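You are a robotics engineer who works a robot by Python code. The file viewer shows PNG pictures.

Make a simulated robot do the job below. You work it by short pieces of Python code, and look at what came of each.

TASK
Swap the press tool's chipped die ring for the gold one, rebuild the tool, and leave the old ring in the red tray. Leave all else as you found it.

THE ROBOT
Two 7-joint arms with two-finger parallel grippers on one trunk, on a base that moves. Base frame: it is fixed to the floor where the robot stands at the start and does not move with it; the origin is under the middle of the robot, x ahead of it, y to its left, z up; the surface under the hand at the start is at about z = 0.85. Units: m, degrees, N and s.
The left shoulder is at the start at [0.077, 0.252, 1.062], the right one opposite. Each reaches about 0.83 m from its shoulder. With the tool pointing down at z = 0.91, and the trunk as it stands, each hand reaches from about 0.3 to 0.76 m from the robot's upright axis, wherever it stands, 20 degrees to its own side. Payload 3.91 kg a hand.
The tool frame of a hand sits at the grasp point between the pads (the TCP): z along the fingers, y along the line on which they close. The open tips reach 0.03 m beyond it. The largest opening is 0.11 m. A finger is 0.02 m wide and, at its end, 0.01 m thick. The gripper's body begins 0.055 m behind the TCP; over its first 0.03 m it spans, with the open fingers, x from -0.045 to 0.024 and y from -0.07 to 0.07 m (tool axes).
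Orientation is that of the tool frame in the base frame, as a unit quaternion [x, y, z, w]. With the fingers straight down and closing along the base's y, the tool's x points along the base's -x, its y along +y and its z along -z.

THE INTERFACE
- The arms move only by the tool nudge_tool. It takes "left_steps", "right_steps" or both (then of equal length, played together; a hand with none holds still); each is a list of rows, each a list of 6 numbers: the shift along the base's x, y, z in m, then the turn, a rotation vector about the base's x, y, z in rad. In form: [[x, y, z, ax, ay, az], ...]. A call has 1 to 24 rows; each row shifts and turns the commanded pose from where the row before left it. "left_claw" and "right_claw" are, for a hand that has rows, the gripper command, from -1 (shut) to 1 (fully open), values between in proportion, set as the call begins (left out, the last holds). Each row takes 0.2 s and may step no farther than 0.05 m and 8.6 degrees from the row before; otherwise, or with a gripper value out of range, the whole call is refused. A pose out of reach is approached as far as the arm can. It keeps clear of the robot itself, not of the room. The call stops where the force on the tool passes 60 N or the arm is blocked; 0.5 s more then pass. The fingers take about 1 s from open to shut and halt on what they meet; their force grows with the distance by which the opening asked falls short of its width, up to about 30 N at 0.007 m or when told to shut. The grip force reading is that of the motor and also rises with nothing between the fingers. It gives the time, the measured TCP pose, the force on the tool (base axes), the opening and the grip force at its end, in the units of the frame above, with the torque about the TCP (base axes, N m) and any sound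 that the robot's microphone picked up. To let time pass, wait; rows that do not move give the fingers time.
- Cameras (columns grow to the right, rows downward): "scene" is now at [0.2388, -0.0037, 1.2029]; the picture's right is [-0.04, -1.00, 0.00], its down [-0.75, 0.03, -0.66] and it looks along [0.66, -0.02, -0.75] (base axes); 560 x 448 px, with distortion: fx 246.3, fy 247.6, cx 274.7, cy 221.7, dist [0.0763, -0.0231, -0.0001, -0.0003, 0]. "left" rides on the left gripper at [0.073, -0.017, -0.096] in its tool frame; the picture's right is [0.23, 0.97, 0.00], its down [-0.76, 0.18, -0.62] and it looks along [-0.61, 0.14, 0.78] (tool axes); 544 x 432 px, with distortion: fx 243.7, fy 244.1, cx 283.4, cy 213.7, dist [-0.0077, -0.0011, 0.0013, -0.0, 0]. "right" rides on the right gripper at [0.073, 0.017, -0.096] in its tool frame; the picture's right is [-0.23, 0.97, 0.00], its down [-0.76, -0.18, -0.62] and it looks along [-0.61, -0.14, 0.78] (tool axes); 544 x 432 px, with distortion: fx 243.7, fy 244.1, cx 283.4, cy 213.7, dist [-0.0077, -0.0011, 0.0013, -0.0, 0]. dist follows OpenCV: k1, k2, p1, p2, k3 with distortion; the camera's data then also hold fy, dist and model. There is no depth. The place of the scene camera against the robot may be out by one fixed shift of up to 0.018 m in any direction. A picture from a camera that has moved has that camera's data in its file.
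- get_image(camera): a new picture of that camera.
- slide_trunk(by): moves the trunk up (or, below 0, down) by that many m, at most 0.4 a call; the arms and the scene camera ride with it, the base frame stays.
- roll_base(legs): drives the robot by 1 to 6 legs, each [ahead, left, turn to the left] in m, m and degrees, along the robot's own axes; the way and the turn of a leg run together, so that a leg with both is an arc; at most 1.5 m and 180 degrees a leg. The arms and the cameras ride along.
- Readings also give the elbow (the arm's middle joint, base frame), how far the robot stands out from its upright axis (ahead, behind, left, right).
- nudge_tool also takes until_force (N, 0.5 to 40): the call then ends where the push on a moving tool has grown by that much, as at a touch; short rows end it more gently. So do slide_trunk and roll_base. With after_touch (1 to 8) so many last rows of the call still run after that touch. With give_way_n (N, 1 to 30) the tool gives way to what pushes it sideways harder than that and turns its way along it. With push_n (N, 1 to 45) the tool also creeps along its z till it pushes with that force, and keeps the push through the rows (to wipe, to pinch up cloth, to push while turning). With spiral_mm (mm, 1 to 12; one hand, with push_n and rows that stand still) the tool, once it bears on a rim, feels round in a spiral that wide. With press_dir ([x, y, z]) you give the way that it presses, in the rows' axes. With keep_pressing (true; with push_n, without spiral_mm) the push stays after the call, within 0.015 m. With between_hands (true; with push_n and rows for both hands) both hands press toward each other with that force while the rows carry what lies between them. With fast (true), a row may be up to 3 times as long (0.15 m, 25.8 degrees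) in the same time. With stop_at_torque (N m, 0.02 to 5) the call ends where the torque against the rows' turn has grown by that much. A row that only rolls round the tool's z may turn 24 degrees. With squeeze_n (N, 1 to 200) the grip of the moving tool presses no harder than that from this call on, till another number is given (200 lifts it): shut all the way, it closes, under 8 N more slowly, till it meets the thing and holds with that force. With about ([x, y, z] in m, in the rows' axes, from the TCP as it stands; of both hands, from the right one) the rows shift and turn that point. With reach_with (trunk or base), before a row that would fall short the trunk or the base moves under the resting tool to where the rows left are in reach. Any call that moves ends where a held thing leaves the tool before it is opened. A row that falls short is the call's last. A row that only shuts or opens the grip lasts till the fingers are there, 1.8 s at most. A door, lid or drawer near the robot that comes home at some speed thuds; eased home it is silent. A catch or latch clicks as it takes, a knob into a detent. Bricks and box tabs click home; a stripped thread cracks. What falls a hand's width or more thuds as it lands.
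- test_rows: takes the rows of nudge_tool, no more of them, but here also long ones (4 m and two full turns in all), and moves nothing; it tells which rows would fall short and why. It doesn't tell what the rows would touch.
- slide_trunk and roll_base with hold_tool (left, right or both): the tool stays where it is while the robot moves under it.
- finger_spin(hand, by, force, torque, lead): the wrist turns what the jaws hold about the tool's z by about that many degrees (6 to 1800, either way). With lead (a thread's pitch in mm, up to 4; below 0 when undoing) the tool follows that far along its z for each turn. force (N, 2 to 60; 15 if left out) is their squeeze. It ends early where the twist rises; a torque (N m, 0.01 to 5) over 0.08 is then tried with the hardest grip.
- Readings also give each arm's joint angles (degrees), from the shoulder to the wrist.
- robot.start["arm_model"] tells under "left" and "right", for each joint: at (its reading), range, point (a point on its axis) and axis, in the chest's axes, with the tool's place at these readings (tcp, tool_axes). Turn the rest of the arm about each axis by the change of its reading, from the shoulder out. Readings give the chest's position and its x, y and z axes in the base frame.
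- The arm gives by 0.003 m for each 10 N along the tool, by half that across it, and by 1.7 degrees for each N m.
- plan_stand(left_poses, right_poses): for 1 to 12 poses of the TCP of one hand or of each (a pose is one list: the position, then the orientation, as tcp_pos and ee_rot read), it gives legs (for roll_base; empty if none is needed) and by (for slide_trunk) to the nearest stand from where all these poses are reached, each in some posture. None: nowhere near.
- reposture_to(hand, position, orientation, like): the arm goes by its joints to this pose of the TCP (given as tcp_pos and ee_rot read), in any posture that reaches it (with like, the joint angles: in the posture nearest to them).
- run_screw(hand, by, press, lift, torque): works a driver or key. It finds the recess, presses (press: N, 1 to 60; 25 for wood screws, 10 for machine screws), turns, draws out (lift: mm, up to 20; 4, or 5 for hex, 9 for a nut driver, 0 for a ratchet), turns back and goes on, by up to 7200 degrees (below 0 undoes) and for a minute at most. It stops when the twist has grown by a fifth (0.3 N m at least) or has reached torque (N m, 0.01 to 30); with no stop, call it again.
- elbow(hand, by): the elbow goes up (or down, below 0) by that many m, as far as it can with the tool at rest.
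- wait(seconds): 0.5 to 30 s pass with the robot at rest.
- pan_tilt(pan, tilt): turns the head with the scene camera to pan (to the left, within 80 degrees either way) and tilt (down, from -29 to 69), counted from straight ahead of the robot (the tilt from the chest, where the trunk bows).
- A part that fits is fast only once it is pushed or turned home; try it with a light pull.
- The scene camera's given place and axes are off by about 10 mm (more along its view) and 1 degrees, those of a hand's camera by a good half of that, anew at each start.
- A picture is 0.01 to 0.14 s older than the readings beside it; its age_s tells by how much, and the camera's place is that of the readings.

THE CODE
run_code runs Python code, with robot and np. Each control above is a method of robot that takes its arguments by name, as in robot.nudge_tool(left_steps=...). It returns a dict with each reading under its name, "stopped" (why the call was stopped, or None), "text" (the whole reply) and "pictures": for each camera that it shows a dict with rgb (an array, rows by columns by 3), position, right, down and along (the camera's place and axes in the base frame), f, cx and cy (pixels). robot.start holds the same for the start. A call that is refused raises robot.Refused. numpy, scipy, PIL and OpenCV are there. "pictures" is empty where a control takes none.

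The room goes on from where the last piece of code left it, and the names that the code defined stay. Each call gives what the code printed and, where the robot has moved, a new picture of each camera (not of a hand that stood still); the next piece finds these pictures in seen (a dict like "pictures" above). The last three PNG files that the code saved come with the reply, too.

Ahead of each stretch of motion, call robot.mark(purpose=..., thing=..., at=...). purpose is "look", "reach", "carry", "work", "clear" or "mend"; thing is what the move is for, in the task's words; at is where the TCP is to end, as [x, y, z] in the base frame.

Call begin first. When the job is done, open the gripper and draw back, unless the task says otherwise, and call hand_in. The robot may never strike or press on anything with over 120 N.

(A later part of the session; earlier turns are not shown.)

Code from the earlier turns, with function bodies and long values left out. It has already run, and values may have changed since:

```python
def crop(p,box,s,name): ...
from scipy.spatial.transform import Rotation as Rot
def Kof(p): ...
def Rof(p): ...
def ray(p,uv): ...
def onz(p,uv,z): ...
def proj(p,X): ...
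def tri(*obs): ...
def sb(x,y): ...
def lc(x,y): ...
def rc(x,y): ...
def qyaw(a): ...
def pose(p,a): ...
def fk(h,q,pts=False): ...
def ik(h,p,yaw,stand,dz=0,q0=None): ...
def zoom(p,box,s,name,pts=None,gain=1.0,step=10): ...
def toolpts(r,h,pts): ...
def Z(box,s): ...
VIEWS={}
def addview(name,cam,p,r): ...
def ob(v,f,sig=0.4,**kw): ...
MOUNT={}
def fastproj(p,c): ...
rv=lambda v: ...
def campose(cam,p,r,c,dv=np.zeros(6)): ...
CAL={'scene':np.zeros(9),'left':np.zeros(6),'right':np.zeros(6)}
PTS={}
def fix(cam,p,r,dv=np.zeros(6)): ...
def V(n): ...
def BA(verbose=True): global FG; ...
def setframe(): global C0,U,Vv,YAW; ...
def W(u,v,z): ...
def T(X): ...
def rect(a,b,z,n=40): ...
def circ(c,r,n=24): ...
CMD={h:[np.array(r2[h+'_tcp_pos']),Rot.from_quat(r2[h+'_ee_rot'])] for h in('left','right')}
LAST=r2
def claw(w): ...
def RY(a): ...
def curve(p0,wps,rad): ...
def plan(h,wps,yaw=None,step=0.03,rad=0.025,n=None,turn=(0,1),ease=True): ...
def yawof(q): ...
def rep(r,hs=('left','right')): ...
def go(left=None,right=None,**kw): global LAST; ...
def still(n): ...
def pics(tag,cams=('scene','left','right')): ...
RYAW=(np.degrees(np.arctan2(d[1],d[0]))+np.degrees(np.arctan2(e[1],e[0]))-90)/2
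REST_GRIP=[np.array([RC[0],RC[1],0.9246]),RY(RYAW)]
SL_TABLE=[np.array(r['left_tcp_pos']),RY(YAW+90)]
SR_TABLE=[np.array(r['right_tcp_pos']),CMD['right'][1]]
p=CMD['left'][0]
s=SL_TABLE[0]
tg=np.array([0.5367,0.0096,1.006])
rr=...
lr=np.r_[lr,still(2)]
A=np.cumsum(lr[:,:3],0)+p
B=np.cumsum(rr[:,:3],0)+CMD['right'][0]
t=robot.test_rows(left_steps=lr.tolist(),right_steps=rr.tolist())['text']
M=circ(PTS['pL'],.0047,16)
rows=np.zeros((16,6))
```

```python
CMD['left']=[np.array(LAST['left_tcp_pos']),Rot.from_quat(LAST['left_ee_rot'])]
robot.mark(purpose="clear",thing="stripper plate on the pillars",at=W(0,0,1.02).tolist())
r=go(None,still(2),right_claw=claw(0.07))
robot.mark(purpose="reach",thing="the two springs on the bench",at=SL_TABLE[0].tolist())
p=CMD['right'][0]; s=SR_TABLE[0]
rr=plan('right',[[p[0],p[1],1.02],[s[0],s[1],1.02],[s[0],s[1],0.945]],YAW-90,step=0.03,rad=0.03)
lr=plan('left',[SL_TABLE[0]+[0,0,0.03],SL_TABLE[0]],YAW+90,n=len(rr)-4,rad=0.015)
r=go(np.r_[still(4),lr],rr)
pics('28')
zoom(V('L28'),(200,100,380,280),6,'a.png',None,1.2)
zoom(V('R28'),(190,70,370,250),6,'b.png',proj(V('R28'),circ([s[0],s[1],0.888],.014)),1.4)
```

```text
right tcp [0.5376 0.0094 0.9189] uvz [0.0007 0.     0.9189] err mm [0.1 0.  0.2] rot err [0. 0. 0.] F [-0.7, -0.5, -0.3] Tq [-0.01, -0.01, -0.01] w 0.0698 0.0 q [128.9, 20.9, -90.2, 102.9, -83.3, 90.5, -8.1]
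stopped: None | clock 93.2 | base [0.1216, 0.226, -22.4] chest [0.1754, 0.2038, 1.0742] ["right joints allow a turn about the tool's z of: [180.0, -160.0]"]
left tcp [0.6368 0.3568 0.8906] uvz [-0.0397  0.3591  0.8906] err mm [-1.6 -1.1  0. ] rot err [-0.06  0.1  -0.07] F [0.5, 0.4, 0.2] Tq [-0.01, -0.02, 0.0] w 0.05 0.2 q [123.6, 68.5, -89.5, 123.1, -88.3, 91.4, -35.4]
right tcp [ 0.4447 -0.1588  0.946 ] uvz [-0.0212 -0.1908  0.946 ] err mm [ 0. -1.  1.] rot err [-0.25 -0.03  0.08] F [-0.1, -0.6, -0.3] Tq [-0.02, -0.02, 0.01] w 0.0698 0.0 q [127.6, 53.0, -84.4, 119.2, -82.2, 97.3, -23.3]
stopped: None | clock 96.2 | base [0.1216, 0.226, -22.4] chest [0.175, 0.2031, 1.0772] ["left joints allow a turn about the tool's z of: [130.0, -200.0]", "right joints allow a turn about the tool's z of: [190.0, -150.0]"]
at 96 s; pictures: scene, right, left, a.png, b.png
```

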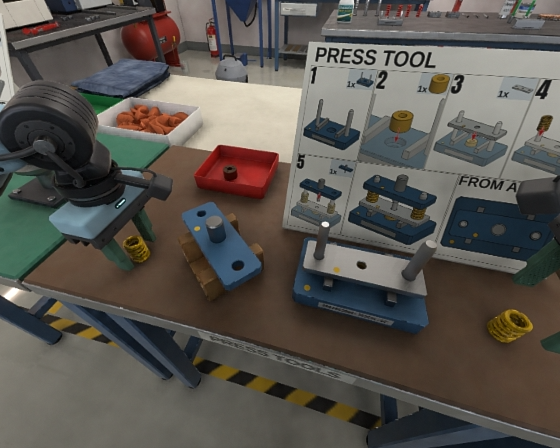

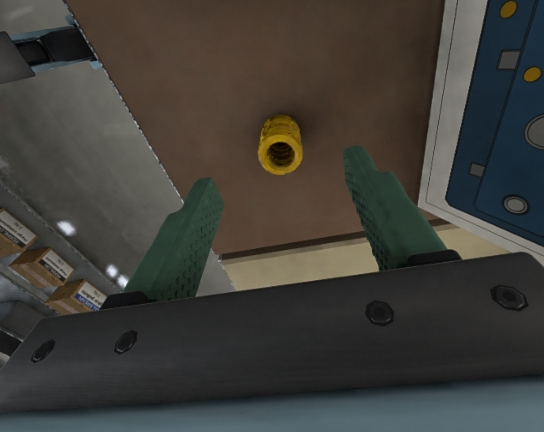

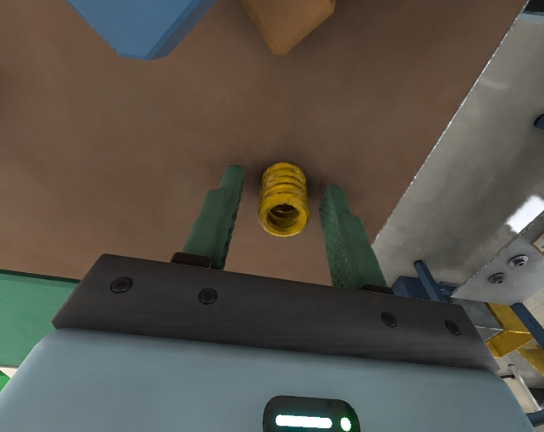

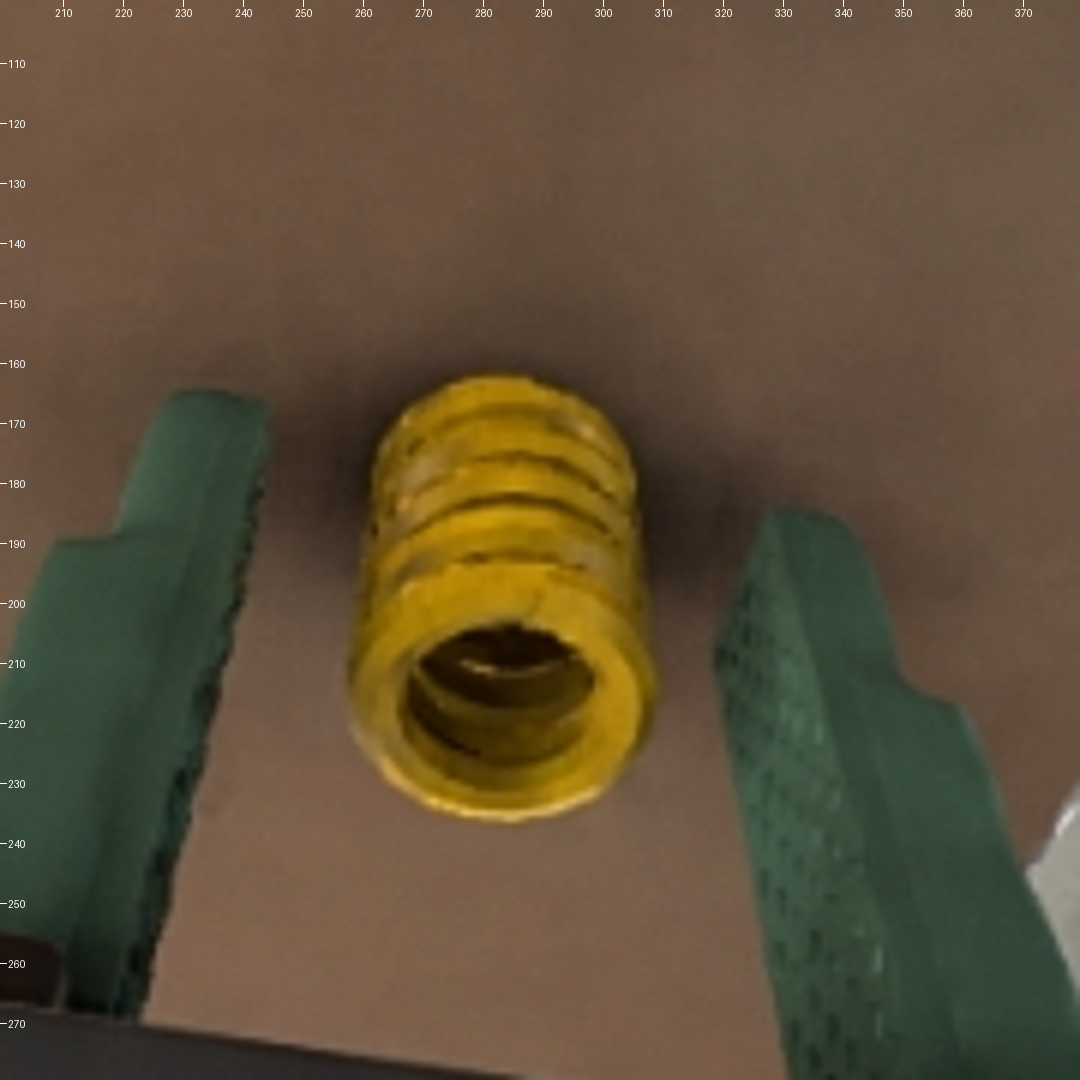

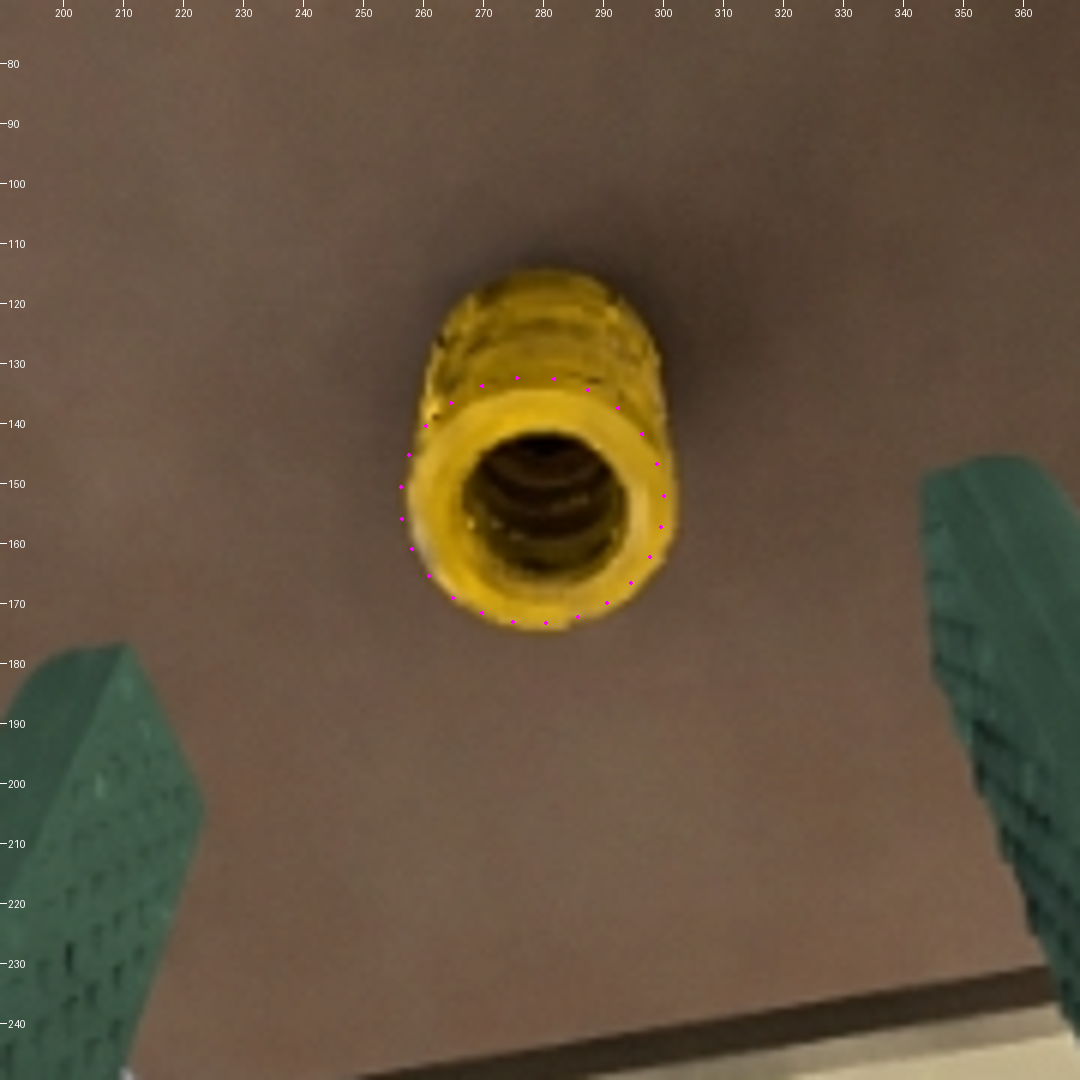

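```python
CMD['right'][0]=np.array(LAST['right_tcp_pos'])
rr=plan('right',[SR_TABLE[0]+0.0009*U+[0,0,0.0005]],n=5)
lr=still(5); lr[0,:3]=0.001*Vv+0.0006*U
r=go(lr,rr,left_claw=-1,right_claw=claw(0.046),squeeze_n=15)
pics('29',('left','right'))
assert 0.026<r['left_grip_width']<0.03
CMD['left'][0]=np.array(LAST['left_tcp_pos'])
SL_off=CMD['left'][0][2]-0.8502
print('TCP above spring foot',SL_off)
zoom(V('L29'),(200,100,380,280),6,'a.png',None,1.2)
zoom(V('R29'),(190,90,370,270),6,'b.png',None,1.2)
```

```text
left tcp [0.6385 0.3586 0.8895] uvz [-0.0388  0.3614  0.8895] err mm [-0.8  0.  -1.1] rot err [-0.1  -0.06 -0.07] F [0.6, 0.9, 0.4] Tq [-0.04, -0.04, -0.04] w 0.0277 15.2 q [123.5, 68.6, -89.4, 122.8, -88.4, 91.4, -35.8]
right tcp [ 0.4458 -0.1569  0.8887] uvz [-0.0209 -0.1887  0.8887] err mm [ 0.3  1.2 -1.9] rot err [-0.25 -0.03 -0.33] F [-0.4, 0.1, -0.2] Tq [0.02, -0.04, -0.02] w 0.0459 0.0 q [121.3, 53.3, -87.2, 120.2, -89.4, 92.4, -22.7]
stopped: None | clock 97.6 | base [0.1216, 0.226, -22.4] chest [0.175, 0.2032, 1.0772] ["left joints allow a turn about the tool's z of: [130.0, -200.0]", "right joints allow a turn about the tool's z of: [190.0, -150.0]"]
TCP above spring foot 0.0393
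at 98 s; pictures: scene, right, left, a.png, b.png
```

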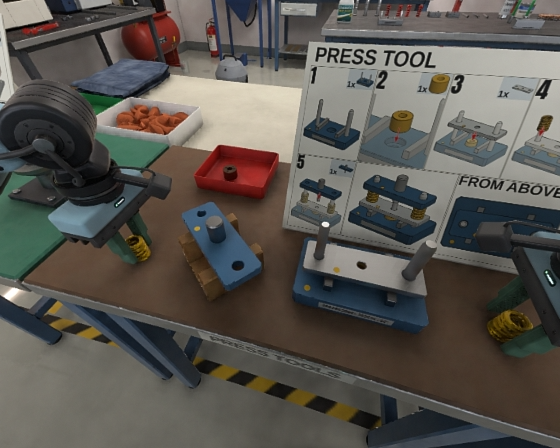

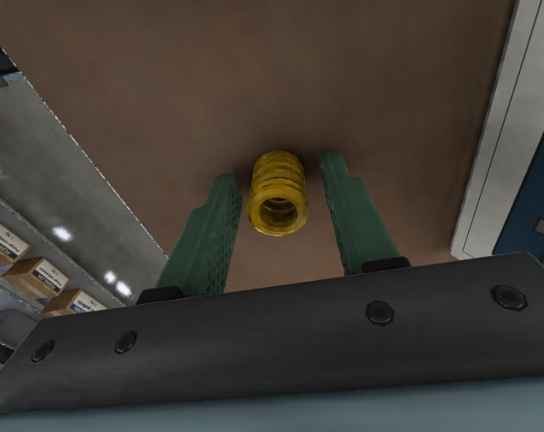

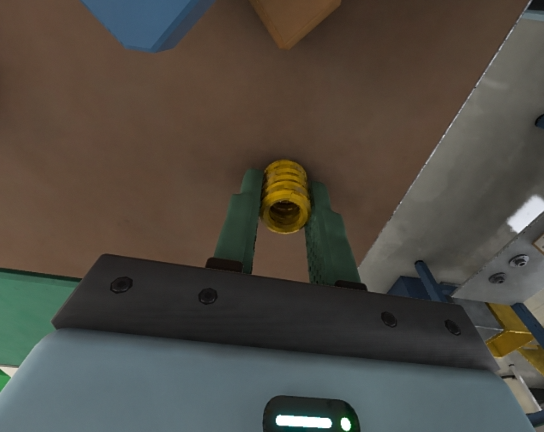

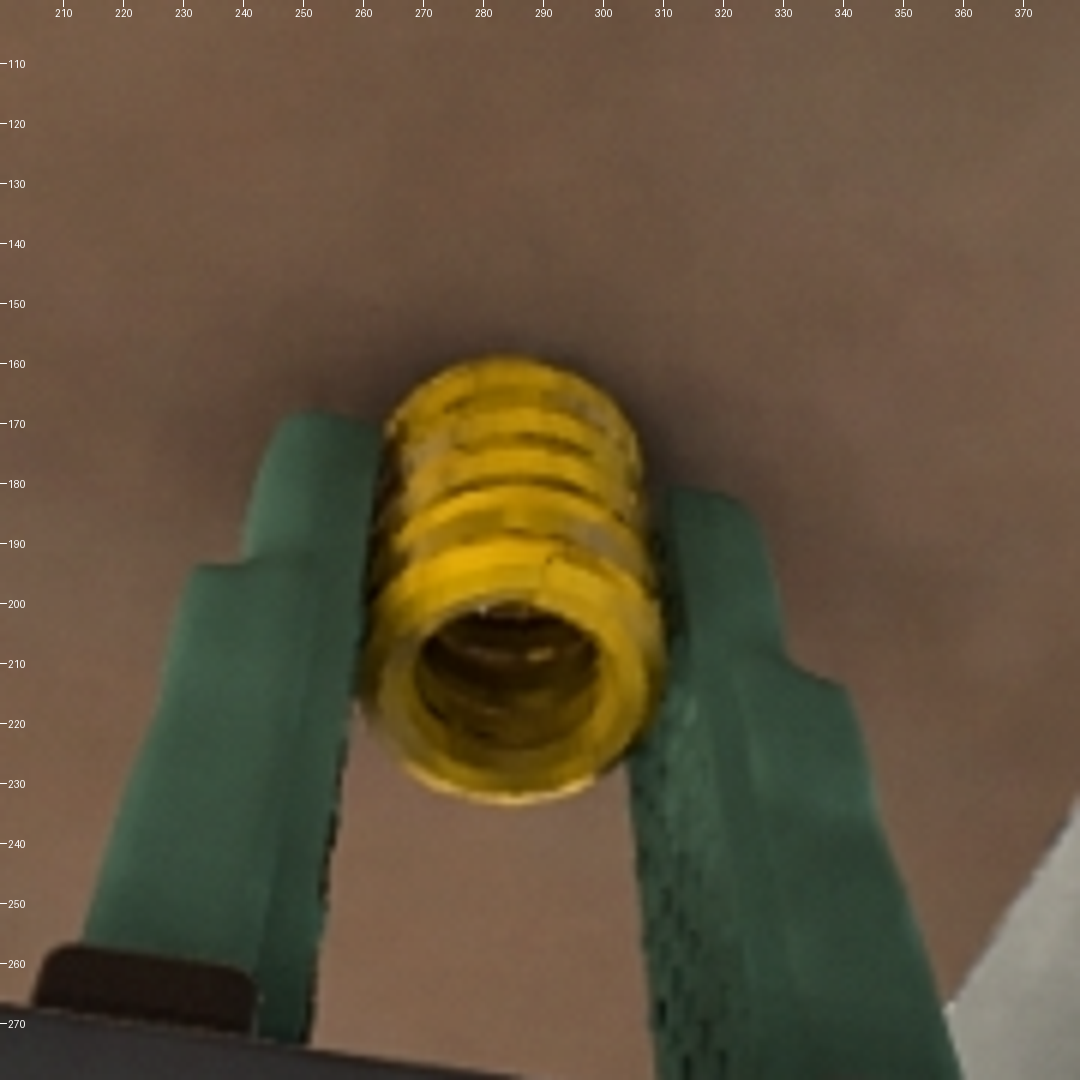

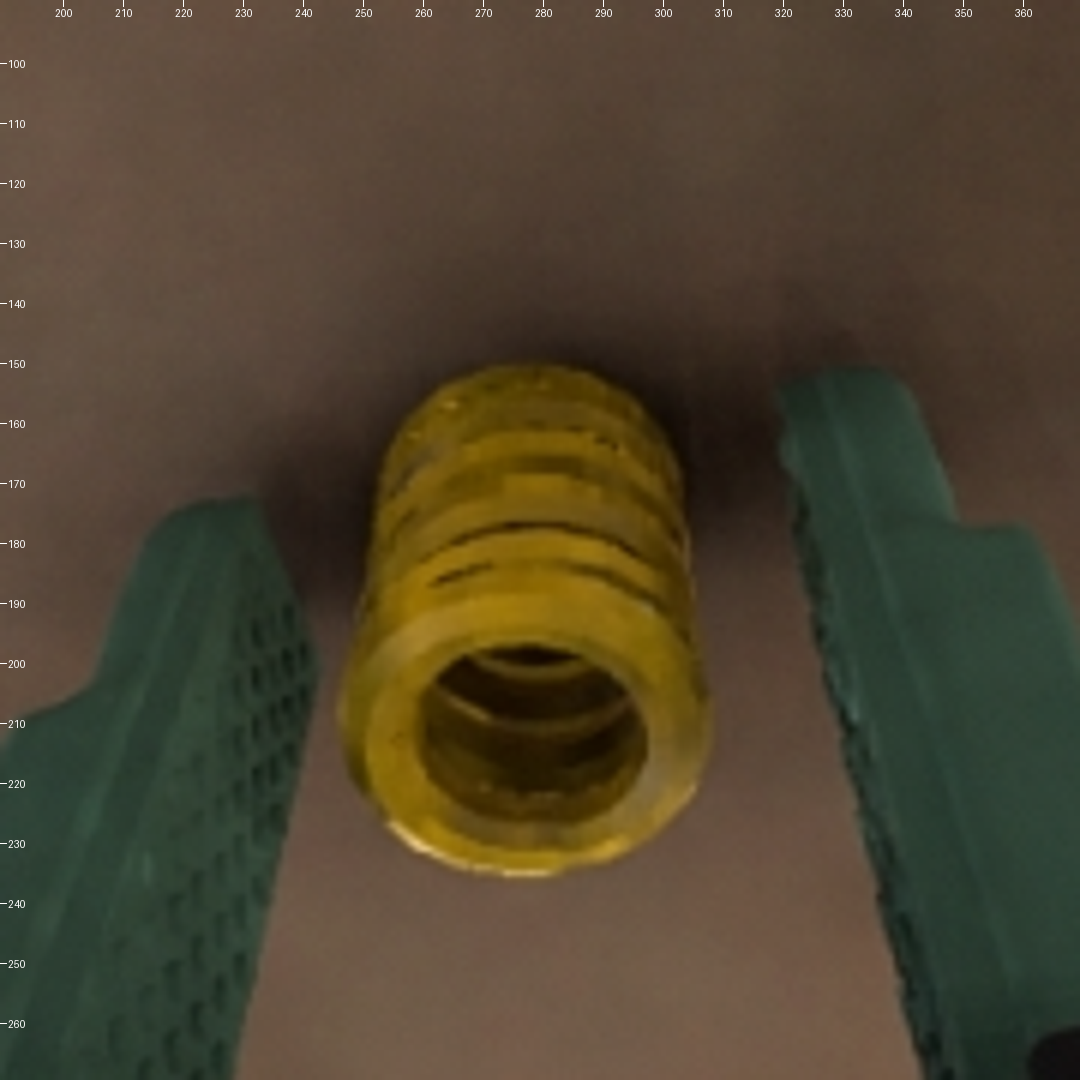

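```python
def inhand(view,uv,ztool):
    v=VIEWS[view]; h=v['cam']; m,Rm=MOUNT[h]; c=CAL[h]; Rc=Rm@rv(c[3:])
    q=dict(v['p']); q.update(position=m+c[:3],right=Rc[:,0],down=Rc[:,1],along=Rc[:,2])
    return onz(q,uv,ztool)
HS=0.039
a=inhand('L10',Z((200,100),6)(512,811),0.8906-0.8502-HS); b=inhand('L29',Z((200,100),6)(514,805),0.8895-0.8502-HS)
dL=RY(YAW+90).apply(b-a); print(a,b,dL@U,dL@Vv)
a=inhand('R12',Z((190,90),6)(527,848),0.8901-0.8502-HS); b=inhand('R29',Z((190,90),6)(525,878),0.8887-0.8502-HS)
dR=RY(YAW-90).apply(b-a); print(a,b,dR@U,dR@Vv)
SLT=W(0,0.062+0.001,1.018)
robot.mark(purpose="carry",thing="left spring, onto its pillar",at=W(0,0.063,0.942).tolist())
p=CMD['left'][0]
lr=plan('left',[[p[0],p[1],1.03],[SLT[0],SLT[1],1.04],SLT],YAW+90,step=0.03,rad=0.03)
rr=still(len(lr)); rr[0,:3]=-0.0015*Vv+[0,0,0.0005]
r=go(lr,rr,right_claw=-1)
pics('30')
M=circ(PTS['pL'],.0047,16)+circ(PTS['dS'],.004,12)+circ(PTS['dB'],.004,12)
zoom(V('L30'),(200,80,380,260),6,'a.png',proj(V('L30'),M),1.2)
zoom(V('R30'),(190,90,370,270),6,'b.png',None,1.2)
```

```text
[-0.0128  0.0035  0.0014] [-0.011   0.0032  0.0003] 0.00024166402367619232 -0.001803941554863756
[-0.0124 -0.0031  0.0009] [-0.0144 -0.0038 -0.0005] -0.0006210680274685888 -0.0019385219399178646
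left tcp [0.5631 0.0674 1.019 ] uvz [0.0023 0.0634 1.019 ] err mm [ 2.2 -0.5  1. ] rot err [-0.1  -0.06 -0.07] F [-0.2, 0.7, -1.4] Tq [0.0, -0.04, 0.01] w 0.0277 15.1 q [137.9, 16.1, -84.9, 94.6, -73.9, 98.0, -9.6]
right tcp [ 0.4459 -0.1587  0.888 ] uvz [-0.0201 -0.1903  0.888 ] err mm [ 0.9  0.8 -3.1] rot err [-0.25 -0.03 -0.33] F [-0.7, -0.8, 0.3] Tq [0.02, 0.0, 0.02] w 0.0275 15.2 q [122.8, 53.5, -88.4, 120.2, -88.7, 91.9, -22.9]
stopped: None | clock 101.5 | base [0.1216, 0.2261, -22.4] chest [0.175, 0.2041, 1.076] ["left joints allow a turn about the tool's z of: [160.0, -200.0]", "right joints allow a turn about the tool's z of: [190.0, -140.0]"]
at 101 s; pictures: scene, right, left, a.png, b.png
```

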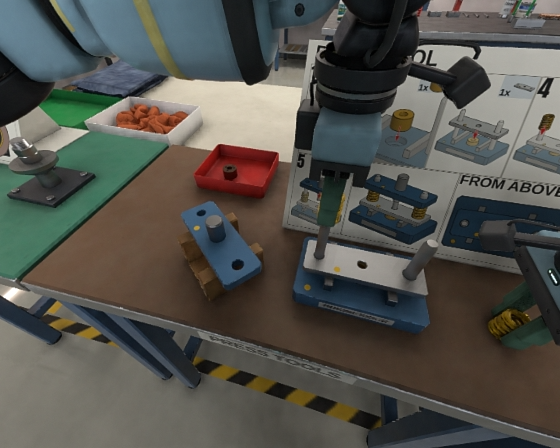

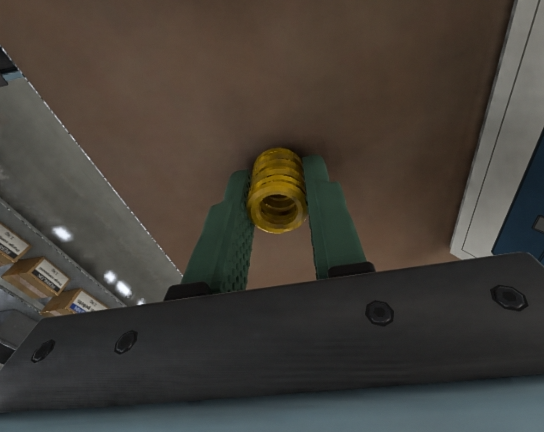

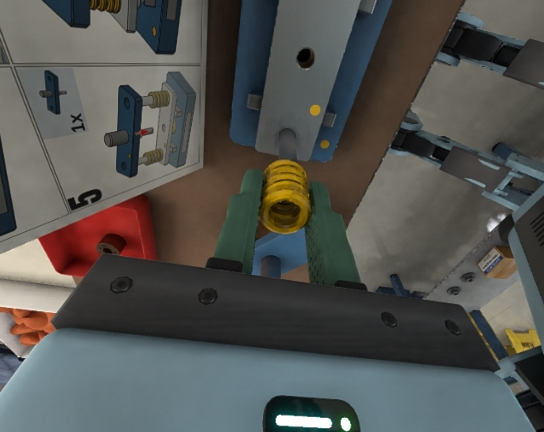

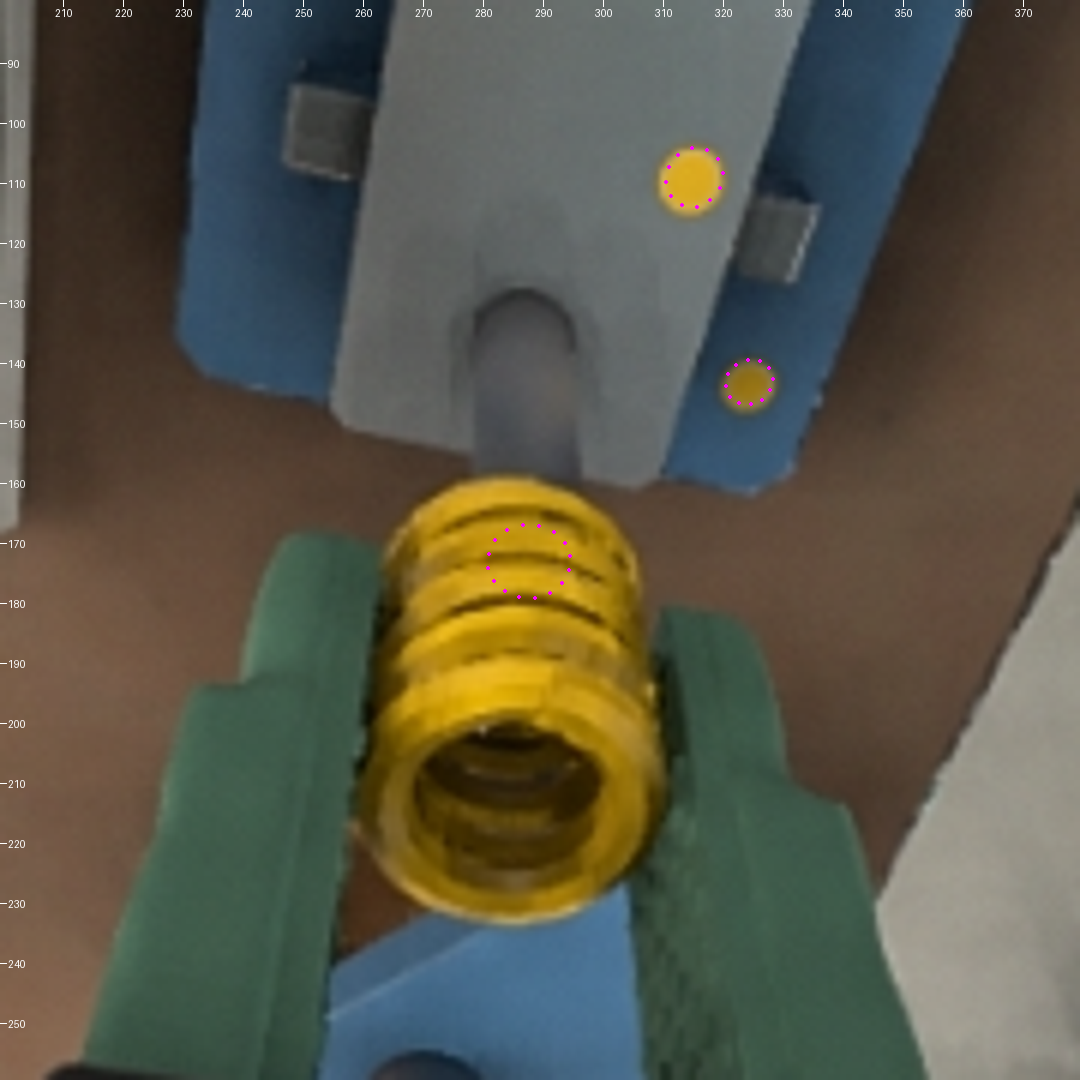

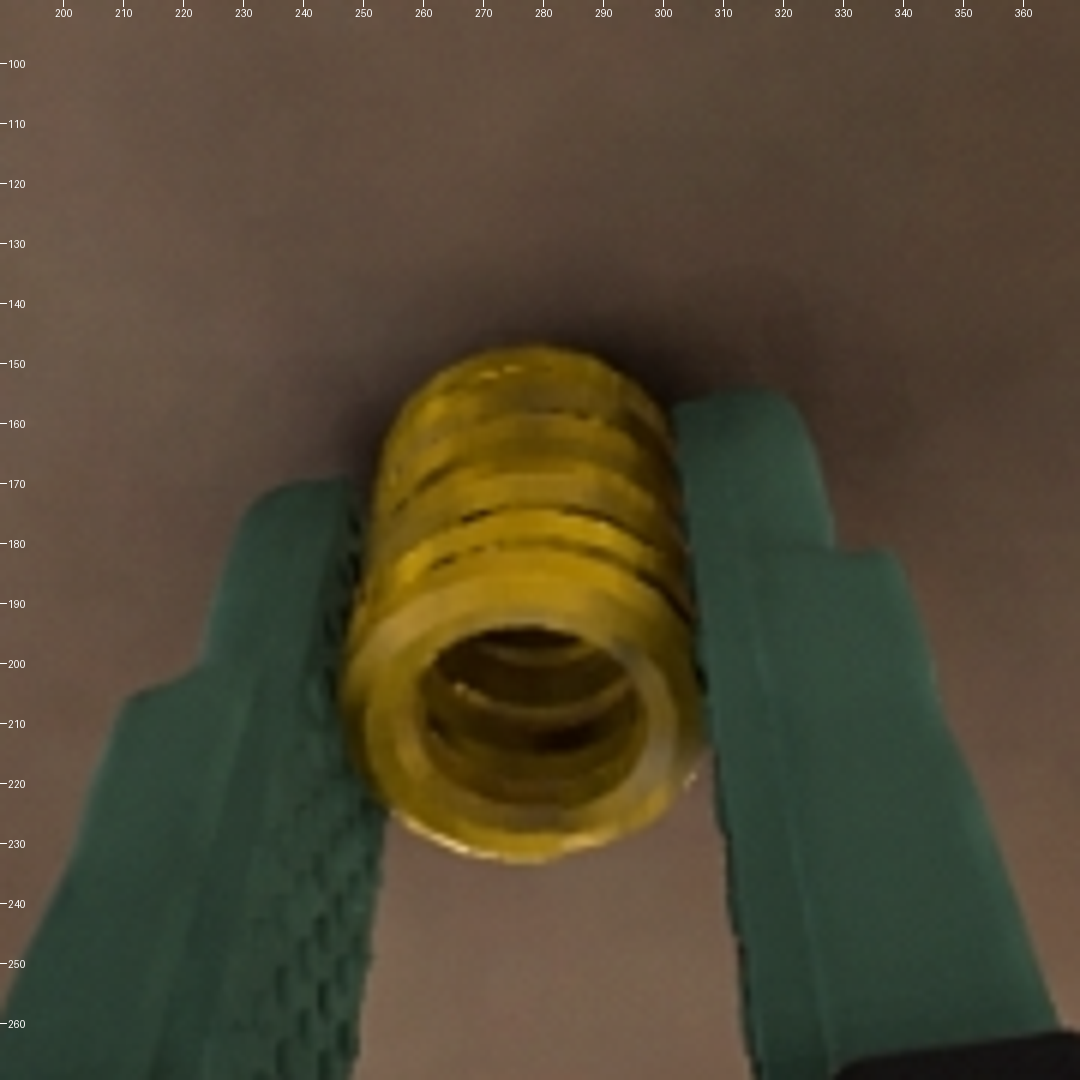

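```python
SR_z=LAST['right_tcp_pos'][2]
b=inhand('R30',Z((190,90),6)(525,863),SR_z-0.8502-HS); dR=RY(YAW-90).apply(b-a); print(dR@U,dR@Vv)
lr=np.zeros((16,6)); lr[:,2]=[-0.002]+[-0.004]*4+[-0.0075]*7+[-0.003]*4; lr[0,:3]+=-0.0017*U+0.0002*Vv
print(lr[:,2].sum())
rr=np.zeros((16,6)); rr[:,2]=[0.002]+[0.004]*4+[0.005]*7+[0.002]*2+[0,0]
r=go(lr,rr,until_force=5)
pics('31',('left',))
zoom(V('L31'),(200,100,380,280),6,'a.png',None,1.2)
```

```text
-3.673683349876208e-05 0.00031654708994208197
-0.08249999999999999
left tcp [0.5606 0.0679 0.9431] uvz [-0.0002  0.0629  0.9431] err mm [ 1.2 -0.8  7.6] rot err [-0.1  -0.06 -0.07] F [0.0, 0.3, 0.1] Tq [0.0, -0.02, 0.05] w 0.0277 14.8 q [131.3, 17.3, -89.7, 99.7, -80.7, 91.4, -7.4]
right tcp [ 0.4463 -0.1583  0.9451] uvz [-0.0199 -0.1898  0.9451] err mm [ 1.3  1.2 -3. ] rot err [-0.25 -0.03 -0.33] F [-0.3, 1.2, -0.7] Tq [0.04, 0.03, 0.0] w 0.0275 15.1 q [127.5, 52.7, -84.1, 118.8, -82.2, 97.7, -22.9]
stopped: stopped in row 16 (left hand): the force on the tool changed by as much as was asked; the commanded pose now lies on the row's line, as far along as the tool got | clock 105.8 | base [0.1216, 0.226, -22.4] chest [0.1751, 0.2039, 1.0774] ["left joints allow a turn about the tool's z of: [160.0, -180.0]", "right joints allow a turn about the tool's z of: [190.0, -150.0]", "stopped in row 16 (left hand): the force on the tool changed by as much as was asked; the commanded pose now lies on the row's line, as far along as the tool got"]
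at 106 s; pictures: scene, right, left, a.png
```

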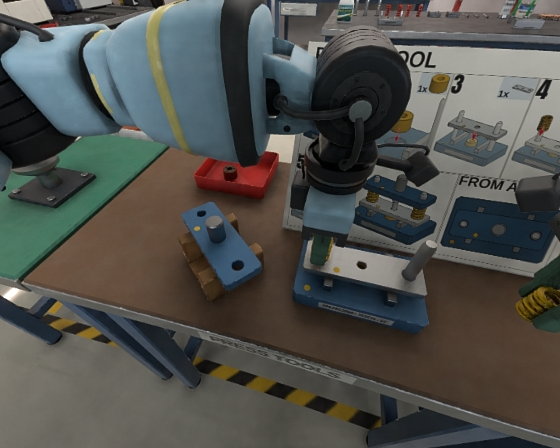

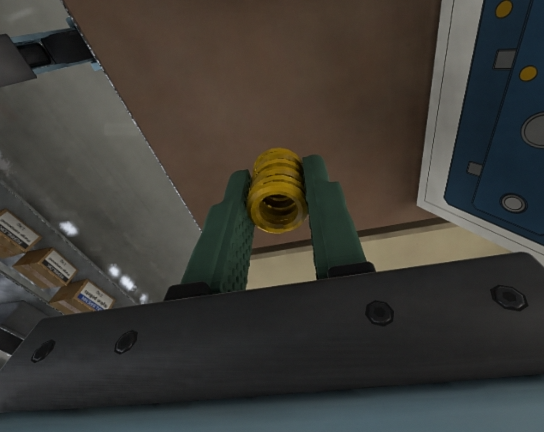

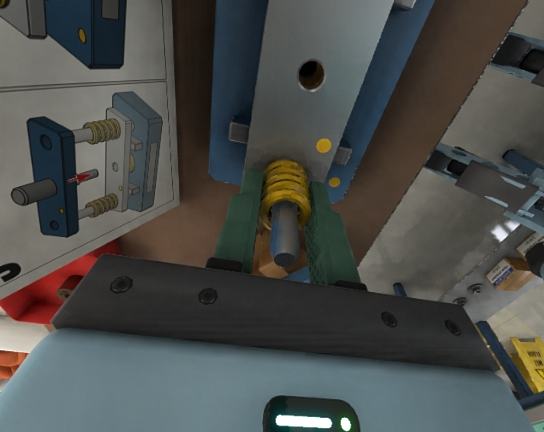

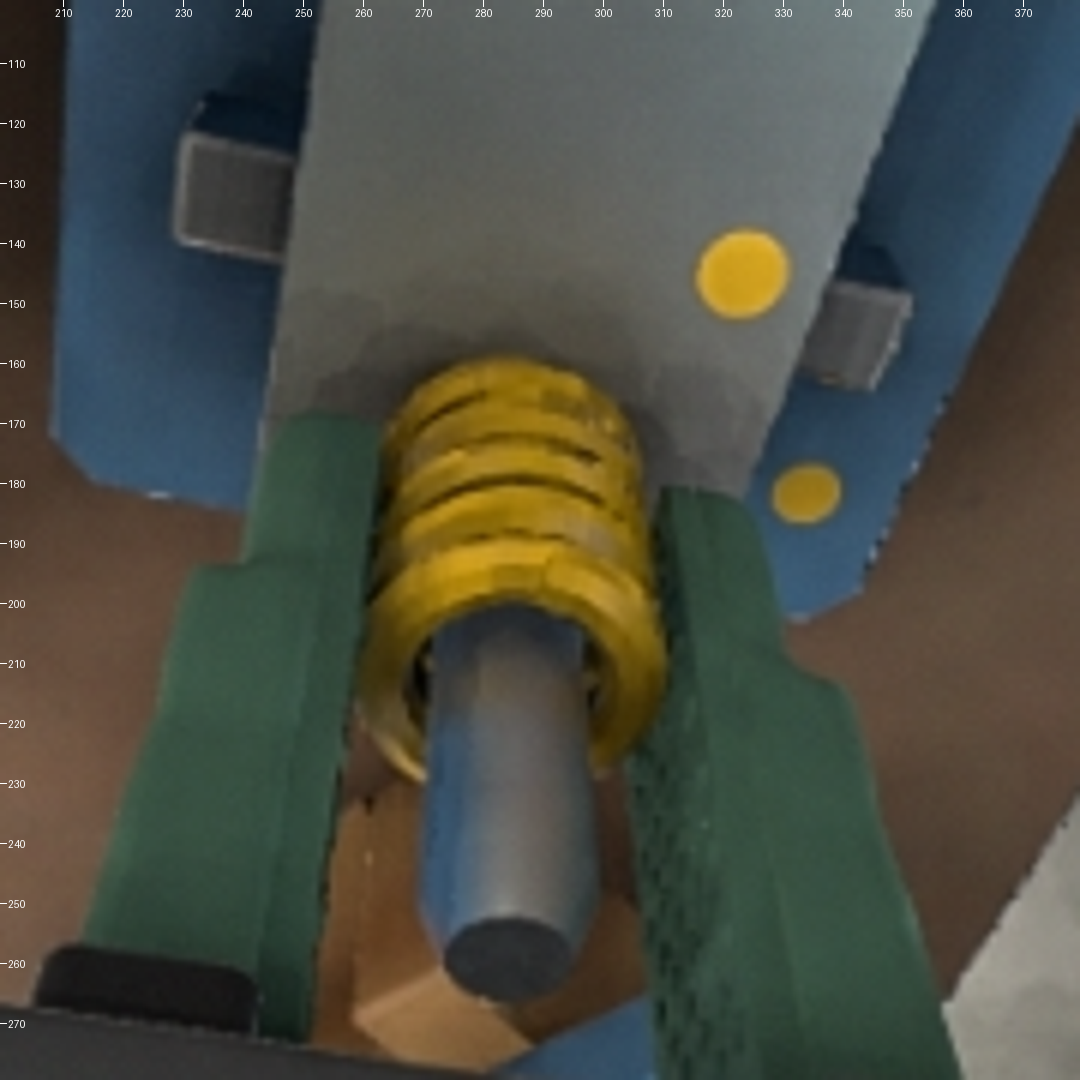

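```python
robot.mark(purpose="clear",thing="left spring on its pillar",at=W(0,0.062,1.02).tolist())
r=go(still(2),left_claw=claw(0.076),squeeze_n=200)
CMD['right']=[np.array(LAST['right_tcp_pos']),Rot.from_quat(LAST['right_ee_rot'])]
robot.mark(purpose="carry",thing="right spring, onto its pillar",at=W(0,-0.062,0.941).tolist())
p=CMD['left'][0]; g=REST_GRIP[0]
lr=plan('left',[[p[0],p[1],1.022],[g[0],g[1],1.015],[g[0],g[1],0.965]],RYAW,step=0.026,rad=0.025,turn=(0.25,0.8))
q=CMD['right'][0]; tg=W(0.0002,-0.062,1.016)
rr=plan('right',[[q[0],q[1],1.03],[tg[0],tg[1],1.036],tg],YAW-90,n=len(lr)-2,rad=0.03)
rr=np.r_[still(2),rr]
A=np.cumsum(lr[:,:3],0)+p; B=np.cumsum(rr[:,:3],0)+q
print([round(float(T(a)[1]-T(b)[1]),2) for a,b in zip(A,B)], [T(b)[1:] for b in B[5:]])
assert min(T(a)[1]-T(b)[1] for a,b in zip(A,B))>0.24
r=go(lr,rr)
pics('32')
M=circ(PTS['pR'],.0055,16)+circ(W(0,0,PTS['dS'][2]),.0065,16)+rect(.0265,.080,PTS['dS'][2])
zoom(V('R32'),(180,0,400,240),5,'a.png',proj(V('R32'),M),1.2)
```

```text
left tcp [0.5607 0.0679 0.943 ] uvz [-0.0002  0.0629  0.943 ] err mm [ 0.1  0.  -0.1] rot err [-0.  0.  0.] F [-0.3, -0.3, -0.5] Tq [0.01, 0.0, 0.01] w 0.0762 0.1 q [131.3, 17.3, -89.8, 99.7, -80.7, 91.4, -7.4]
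stopped: None | clock 107.0 | base [0.1216, 0.226, -22.4] chest [0.1751, 0.2038, 1.0774] ["left joints allow a turn about the tool's z of: [160.0, -180.0]"]
[0.25, 0.25, 0.25, 0.27, 0.29, 0.31, 0.31, 0.31, 0.31, 0.3, 0.28, 0.28] [array([-0.1798,  1.025 ]), array([-0.1563,  1.0316]), array([-0.1315,  1.0327]), array([-0.1067,  1.0339]), array([-0.082 ,  1.0351]), array([-0.0639,  1.027 ]), array([-0.062,  1.016])]
left tcp [0.6059 0.2174 0.9661] uvz [-0.0152  0.2184  0.9661] err mm [1.4 1.3 1.1] rot err [ 0.14 -0.08  0.08] F [-0.4, -0.7, 0.5] Tq [0.03, 0.0, 0.02] w 0.0762 0.0 q [127.8, 43.2, -81.6, 115.6, -80.6, 99.4, -56.6]
right tcp [ 0.5122 -0.0473  1.0173] uvz [-0.0012 -0.0621  1.0173] err mm [-1.3  0.5  1.3] rot err [-0.    0.    0.02] F [-0.6, 0.6, -0.7] Tq [-0.01, 0.0, 0.0] w 0.0275 15.3 q [136.5, 29.6, -84.3, 104.2, -74.1, 99.3, -13.5]
stopped: None | clock 109.9 | base [0.1216, 0.226, -22.4] chest [0.1745, 0.2049, 1.0796] ["left joints allow a turn about the tool's z of: [110.0, -230.0]", "right joints allow a turn about the tool's z of: [200.0, -160.0]"]
at 110 s; pictures: scene, right, left, a.png
```

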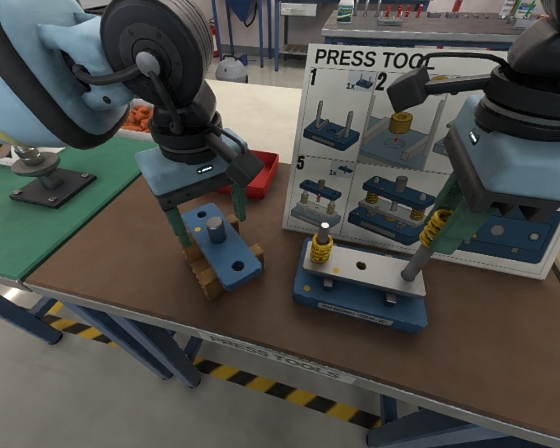

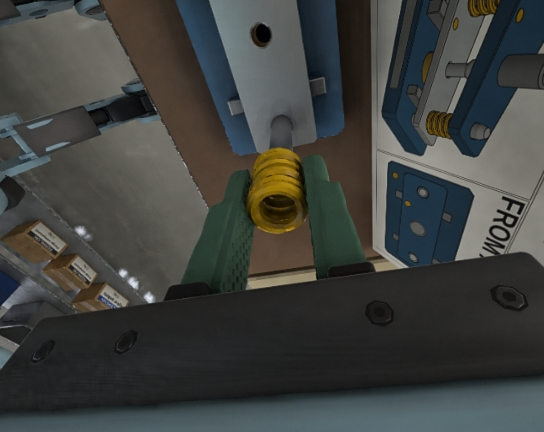

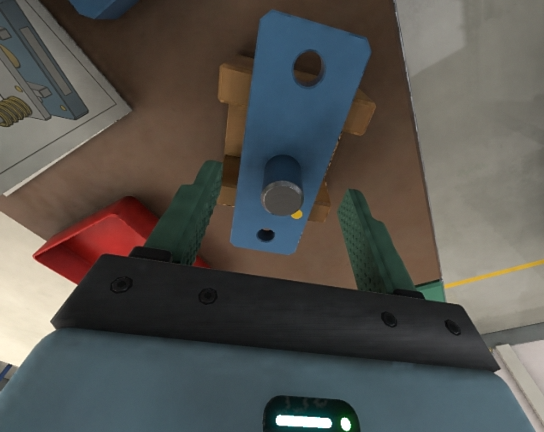

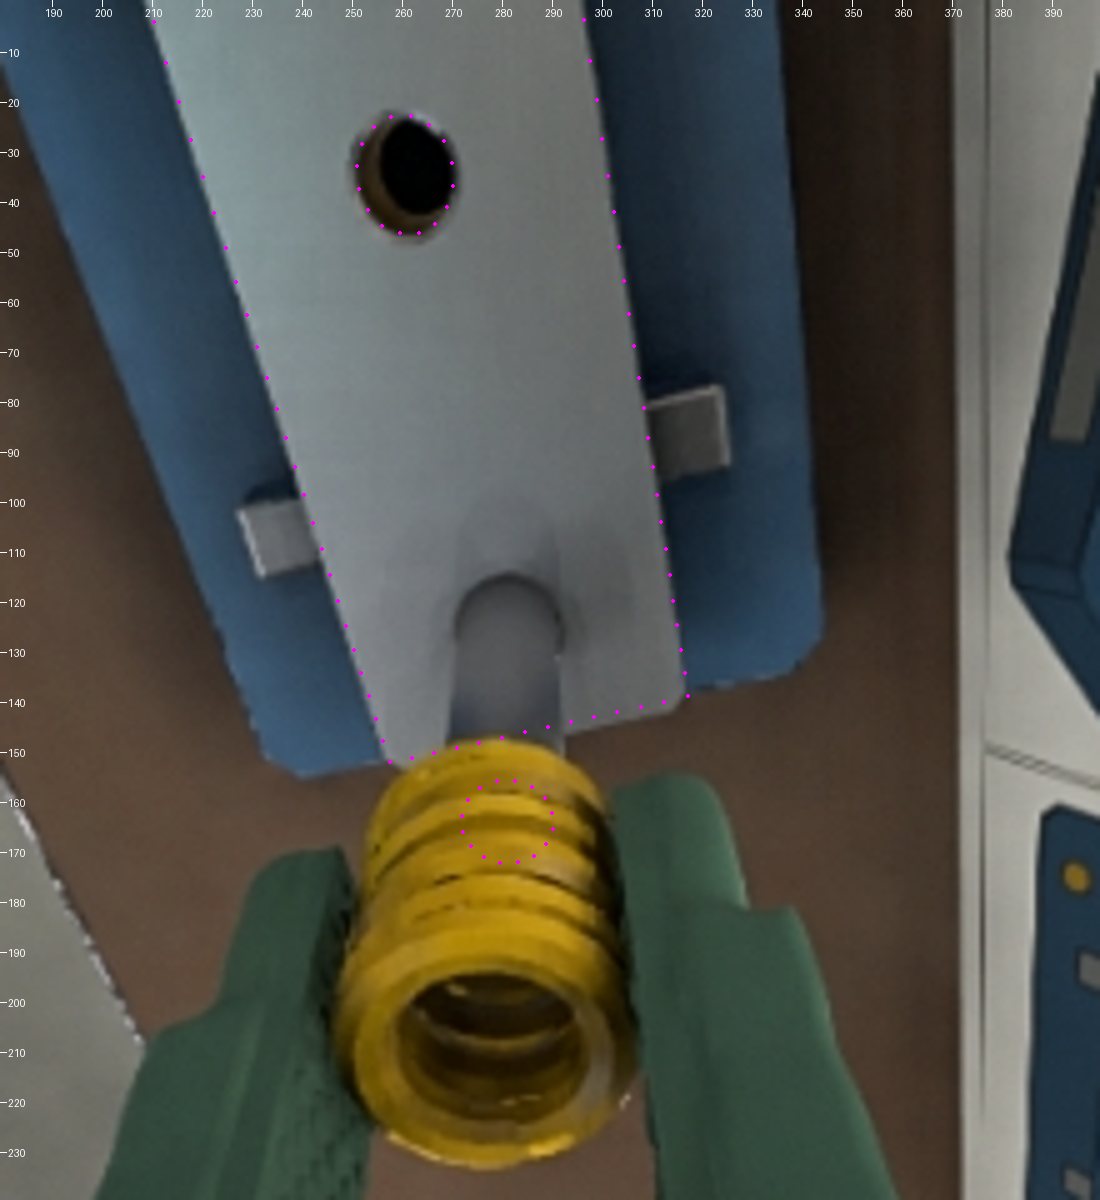

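```python
rr=np.zeros((16,6)); rr[:,2]=[-0.002]+[-0.004]*4+[-0.0075]*7+[-0.003]*4; rr[0,:3]+=0.001*U
CMD['left'][0]=CMD['left'][0]+np.array([0.001,0.001,0.001])
lr=plan('left',[[0.605,0.2166,0.9248]],n=11)
r=go(lr,rr,until_force=5)
pics('33')
zoom(V('R33'),(190,90,370,270),6,'a.png',None,1.2)
zoom(V('L7'),(160,0,440,300),4,'b.png',None,1.3)
zoom(V('L33'),(160,0,440,300),4,'c.png',None,1.3)
```

```text
left tcp [0.6038 0.2156 0.9247] uvz [-0.0165  0.2159  0.9247] err mm [-1.2 -1.  -0.1] rot err [ 0.03 -0.11  0.19] F [0.4, -0.7, 0.0] Tq [0.01, 0.02, -0.03] w 0.0762 0.0 q [125.3, 43.5, -85.2, 117.0, -84.7, 95.2, -56.2]
right tcp [ 0.513  -0.0464  0.9421] uvz [-0.0008 -0.0609  0.9421] err mm [-1.4  1.8  8.6] rot err [-0.    0.    0.02] F [0.3, -0.5, 0.4] Tq [-0.04, 0.0, 0.0] w 0.0275 15.6 q [131.0, 30.9, -89.4, 108.4, -81.0, 92.5, -12.4]
stopped: stopped in row 16 (right hand): the force on the tool changed by as much as was asked; the commanded pose now lies on the row's line, as far along as the tool got | clock 114.3 | base [0.1216, 0.226, -22.4] chest [0.1745, 0.2036, 1.0769] ["left joints allow a turn about the tool's z of: [110.0, -230.0]", "right joints allow a turn about the tool's z of: [200.0, -160.0]", "stopped in row 16 (right hand): the force on the tool changed by as much as was asked; the commanded pose now lies on the row's line, as far along as the tool got"]
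at 114 s; pictures: scene, right, left, a.png, b.png, c.png
```

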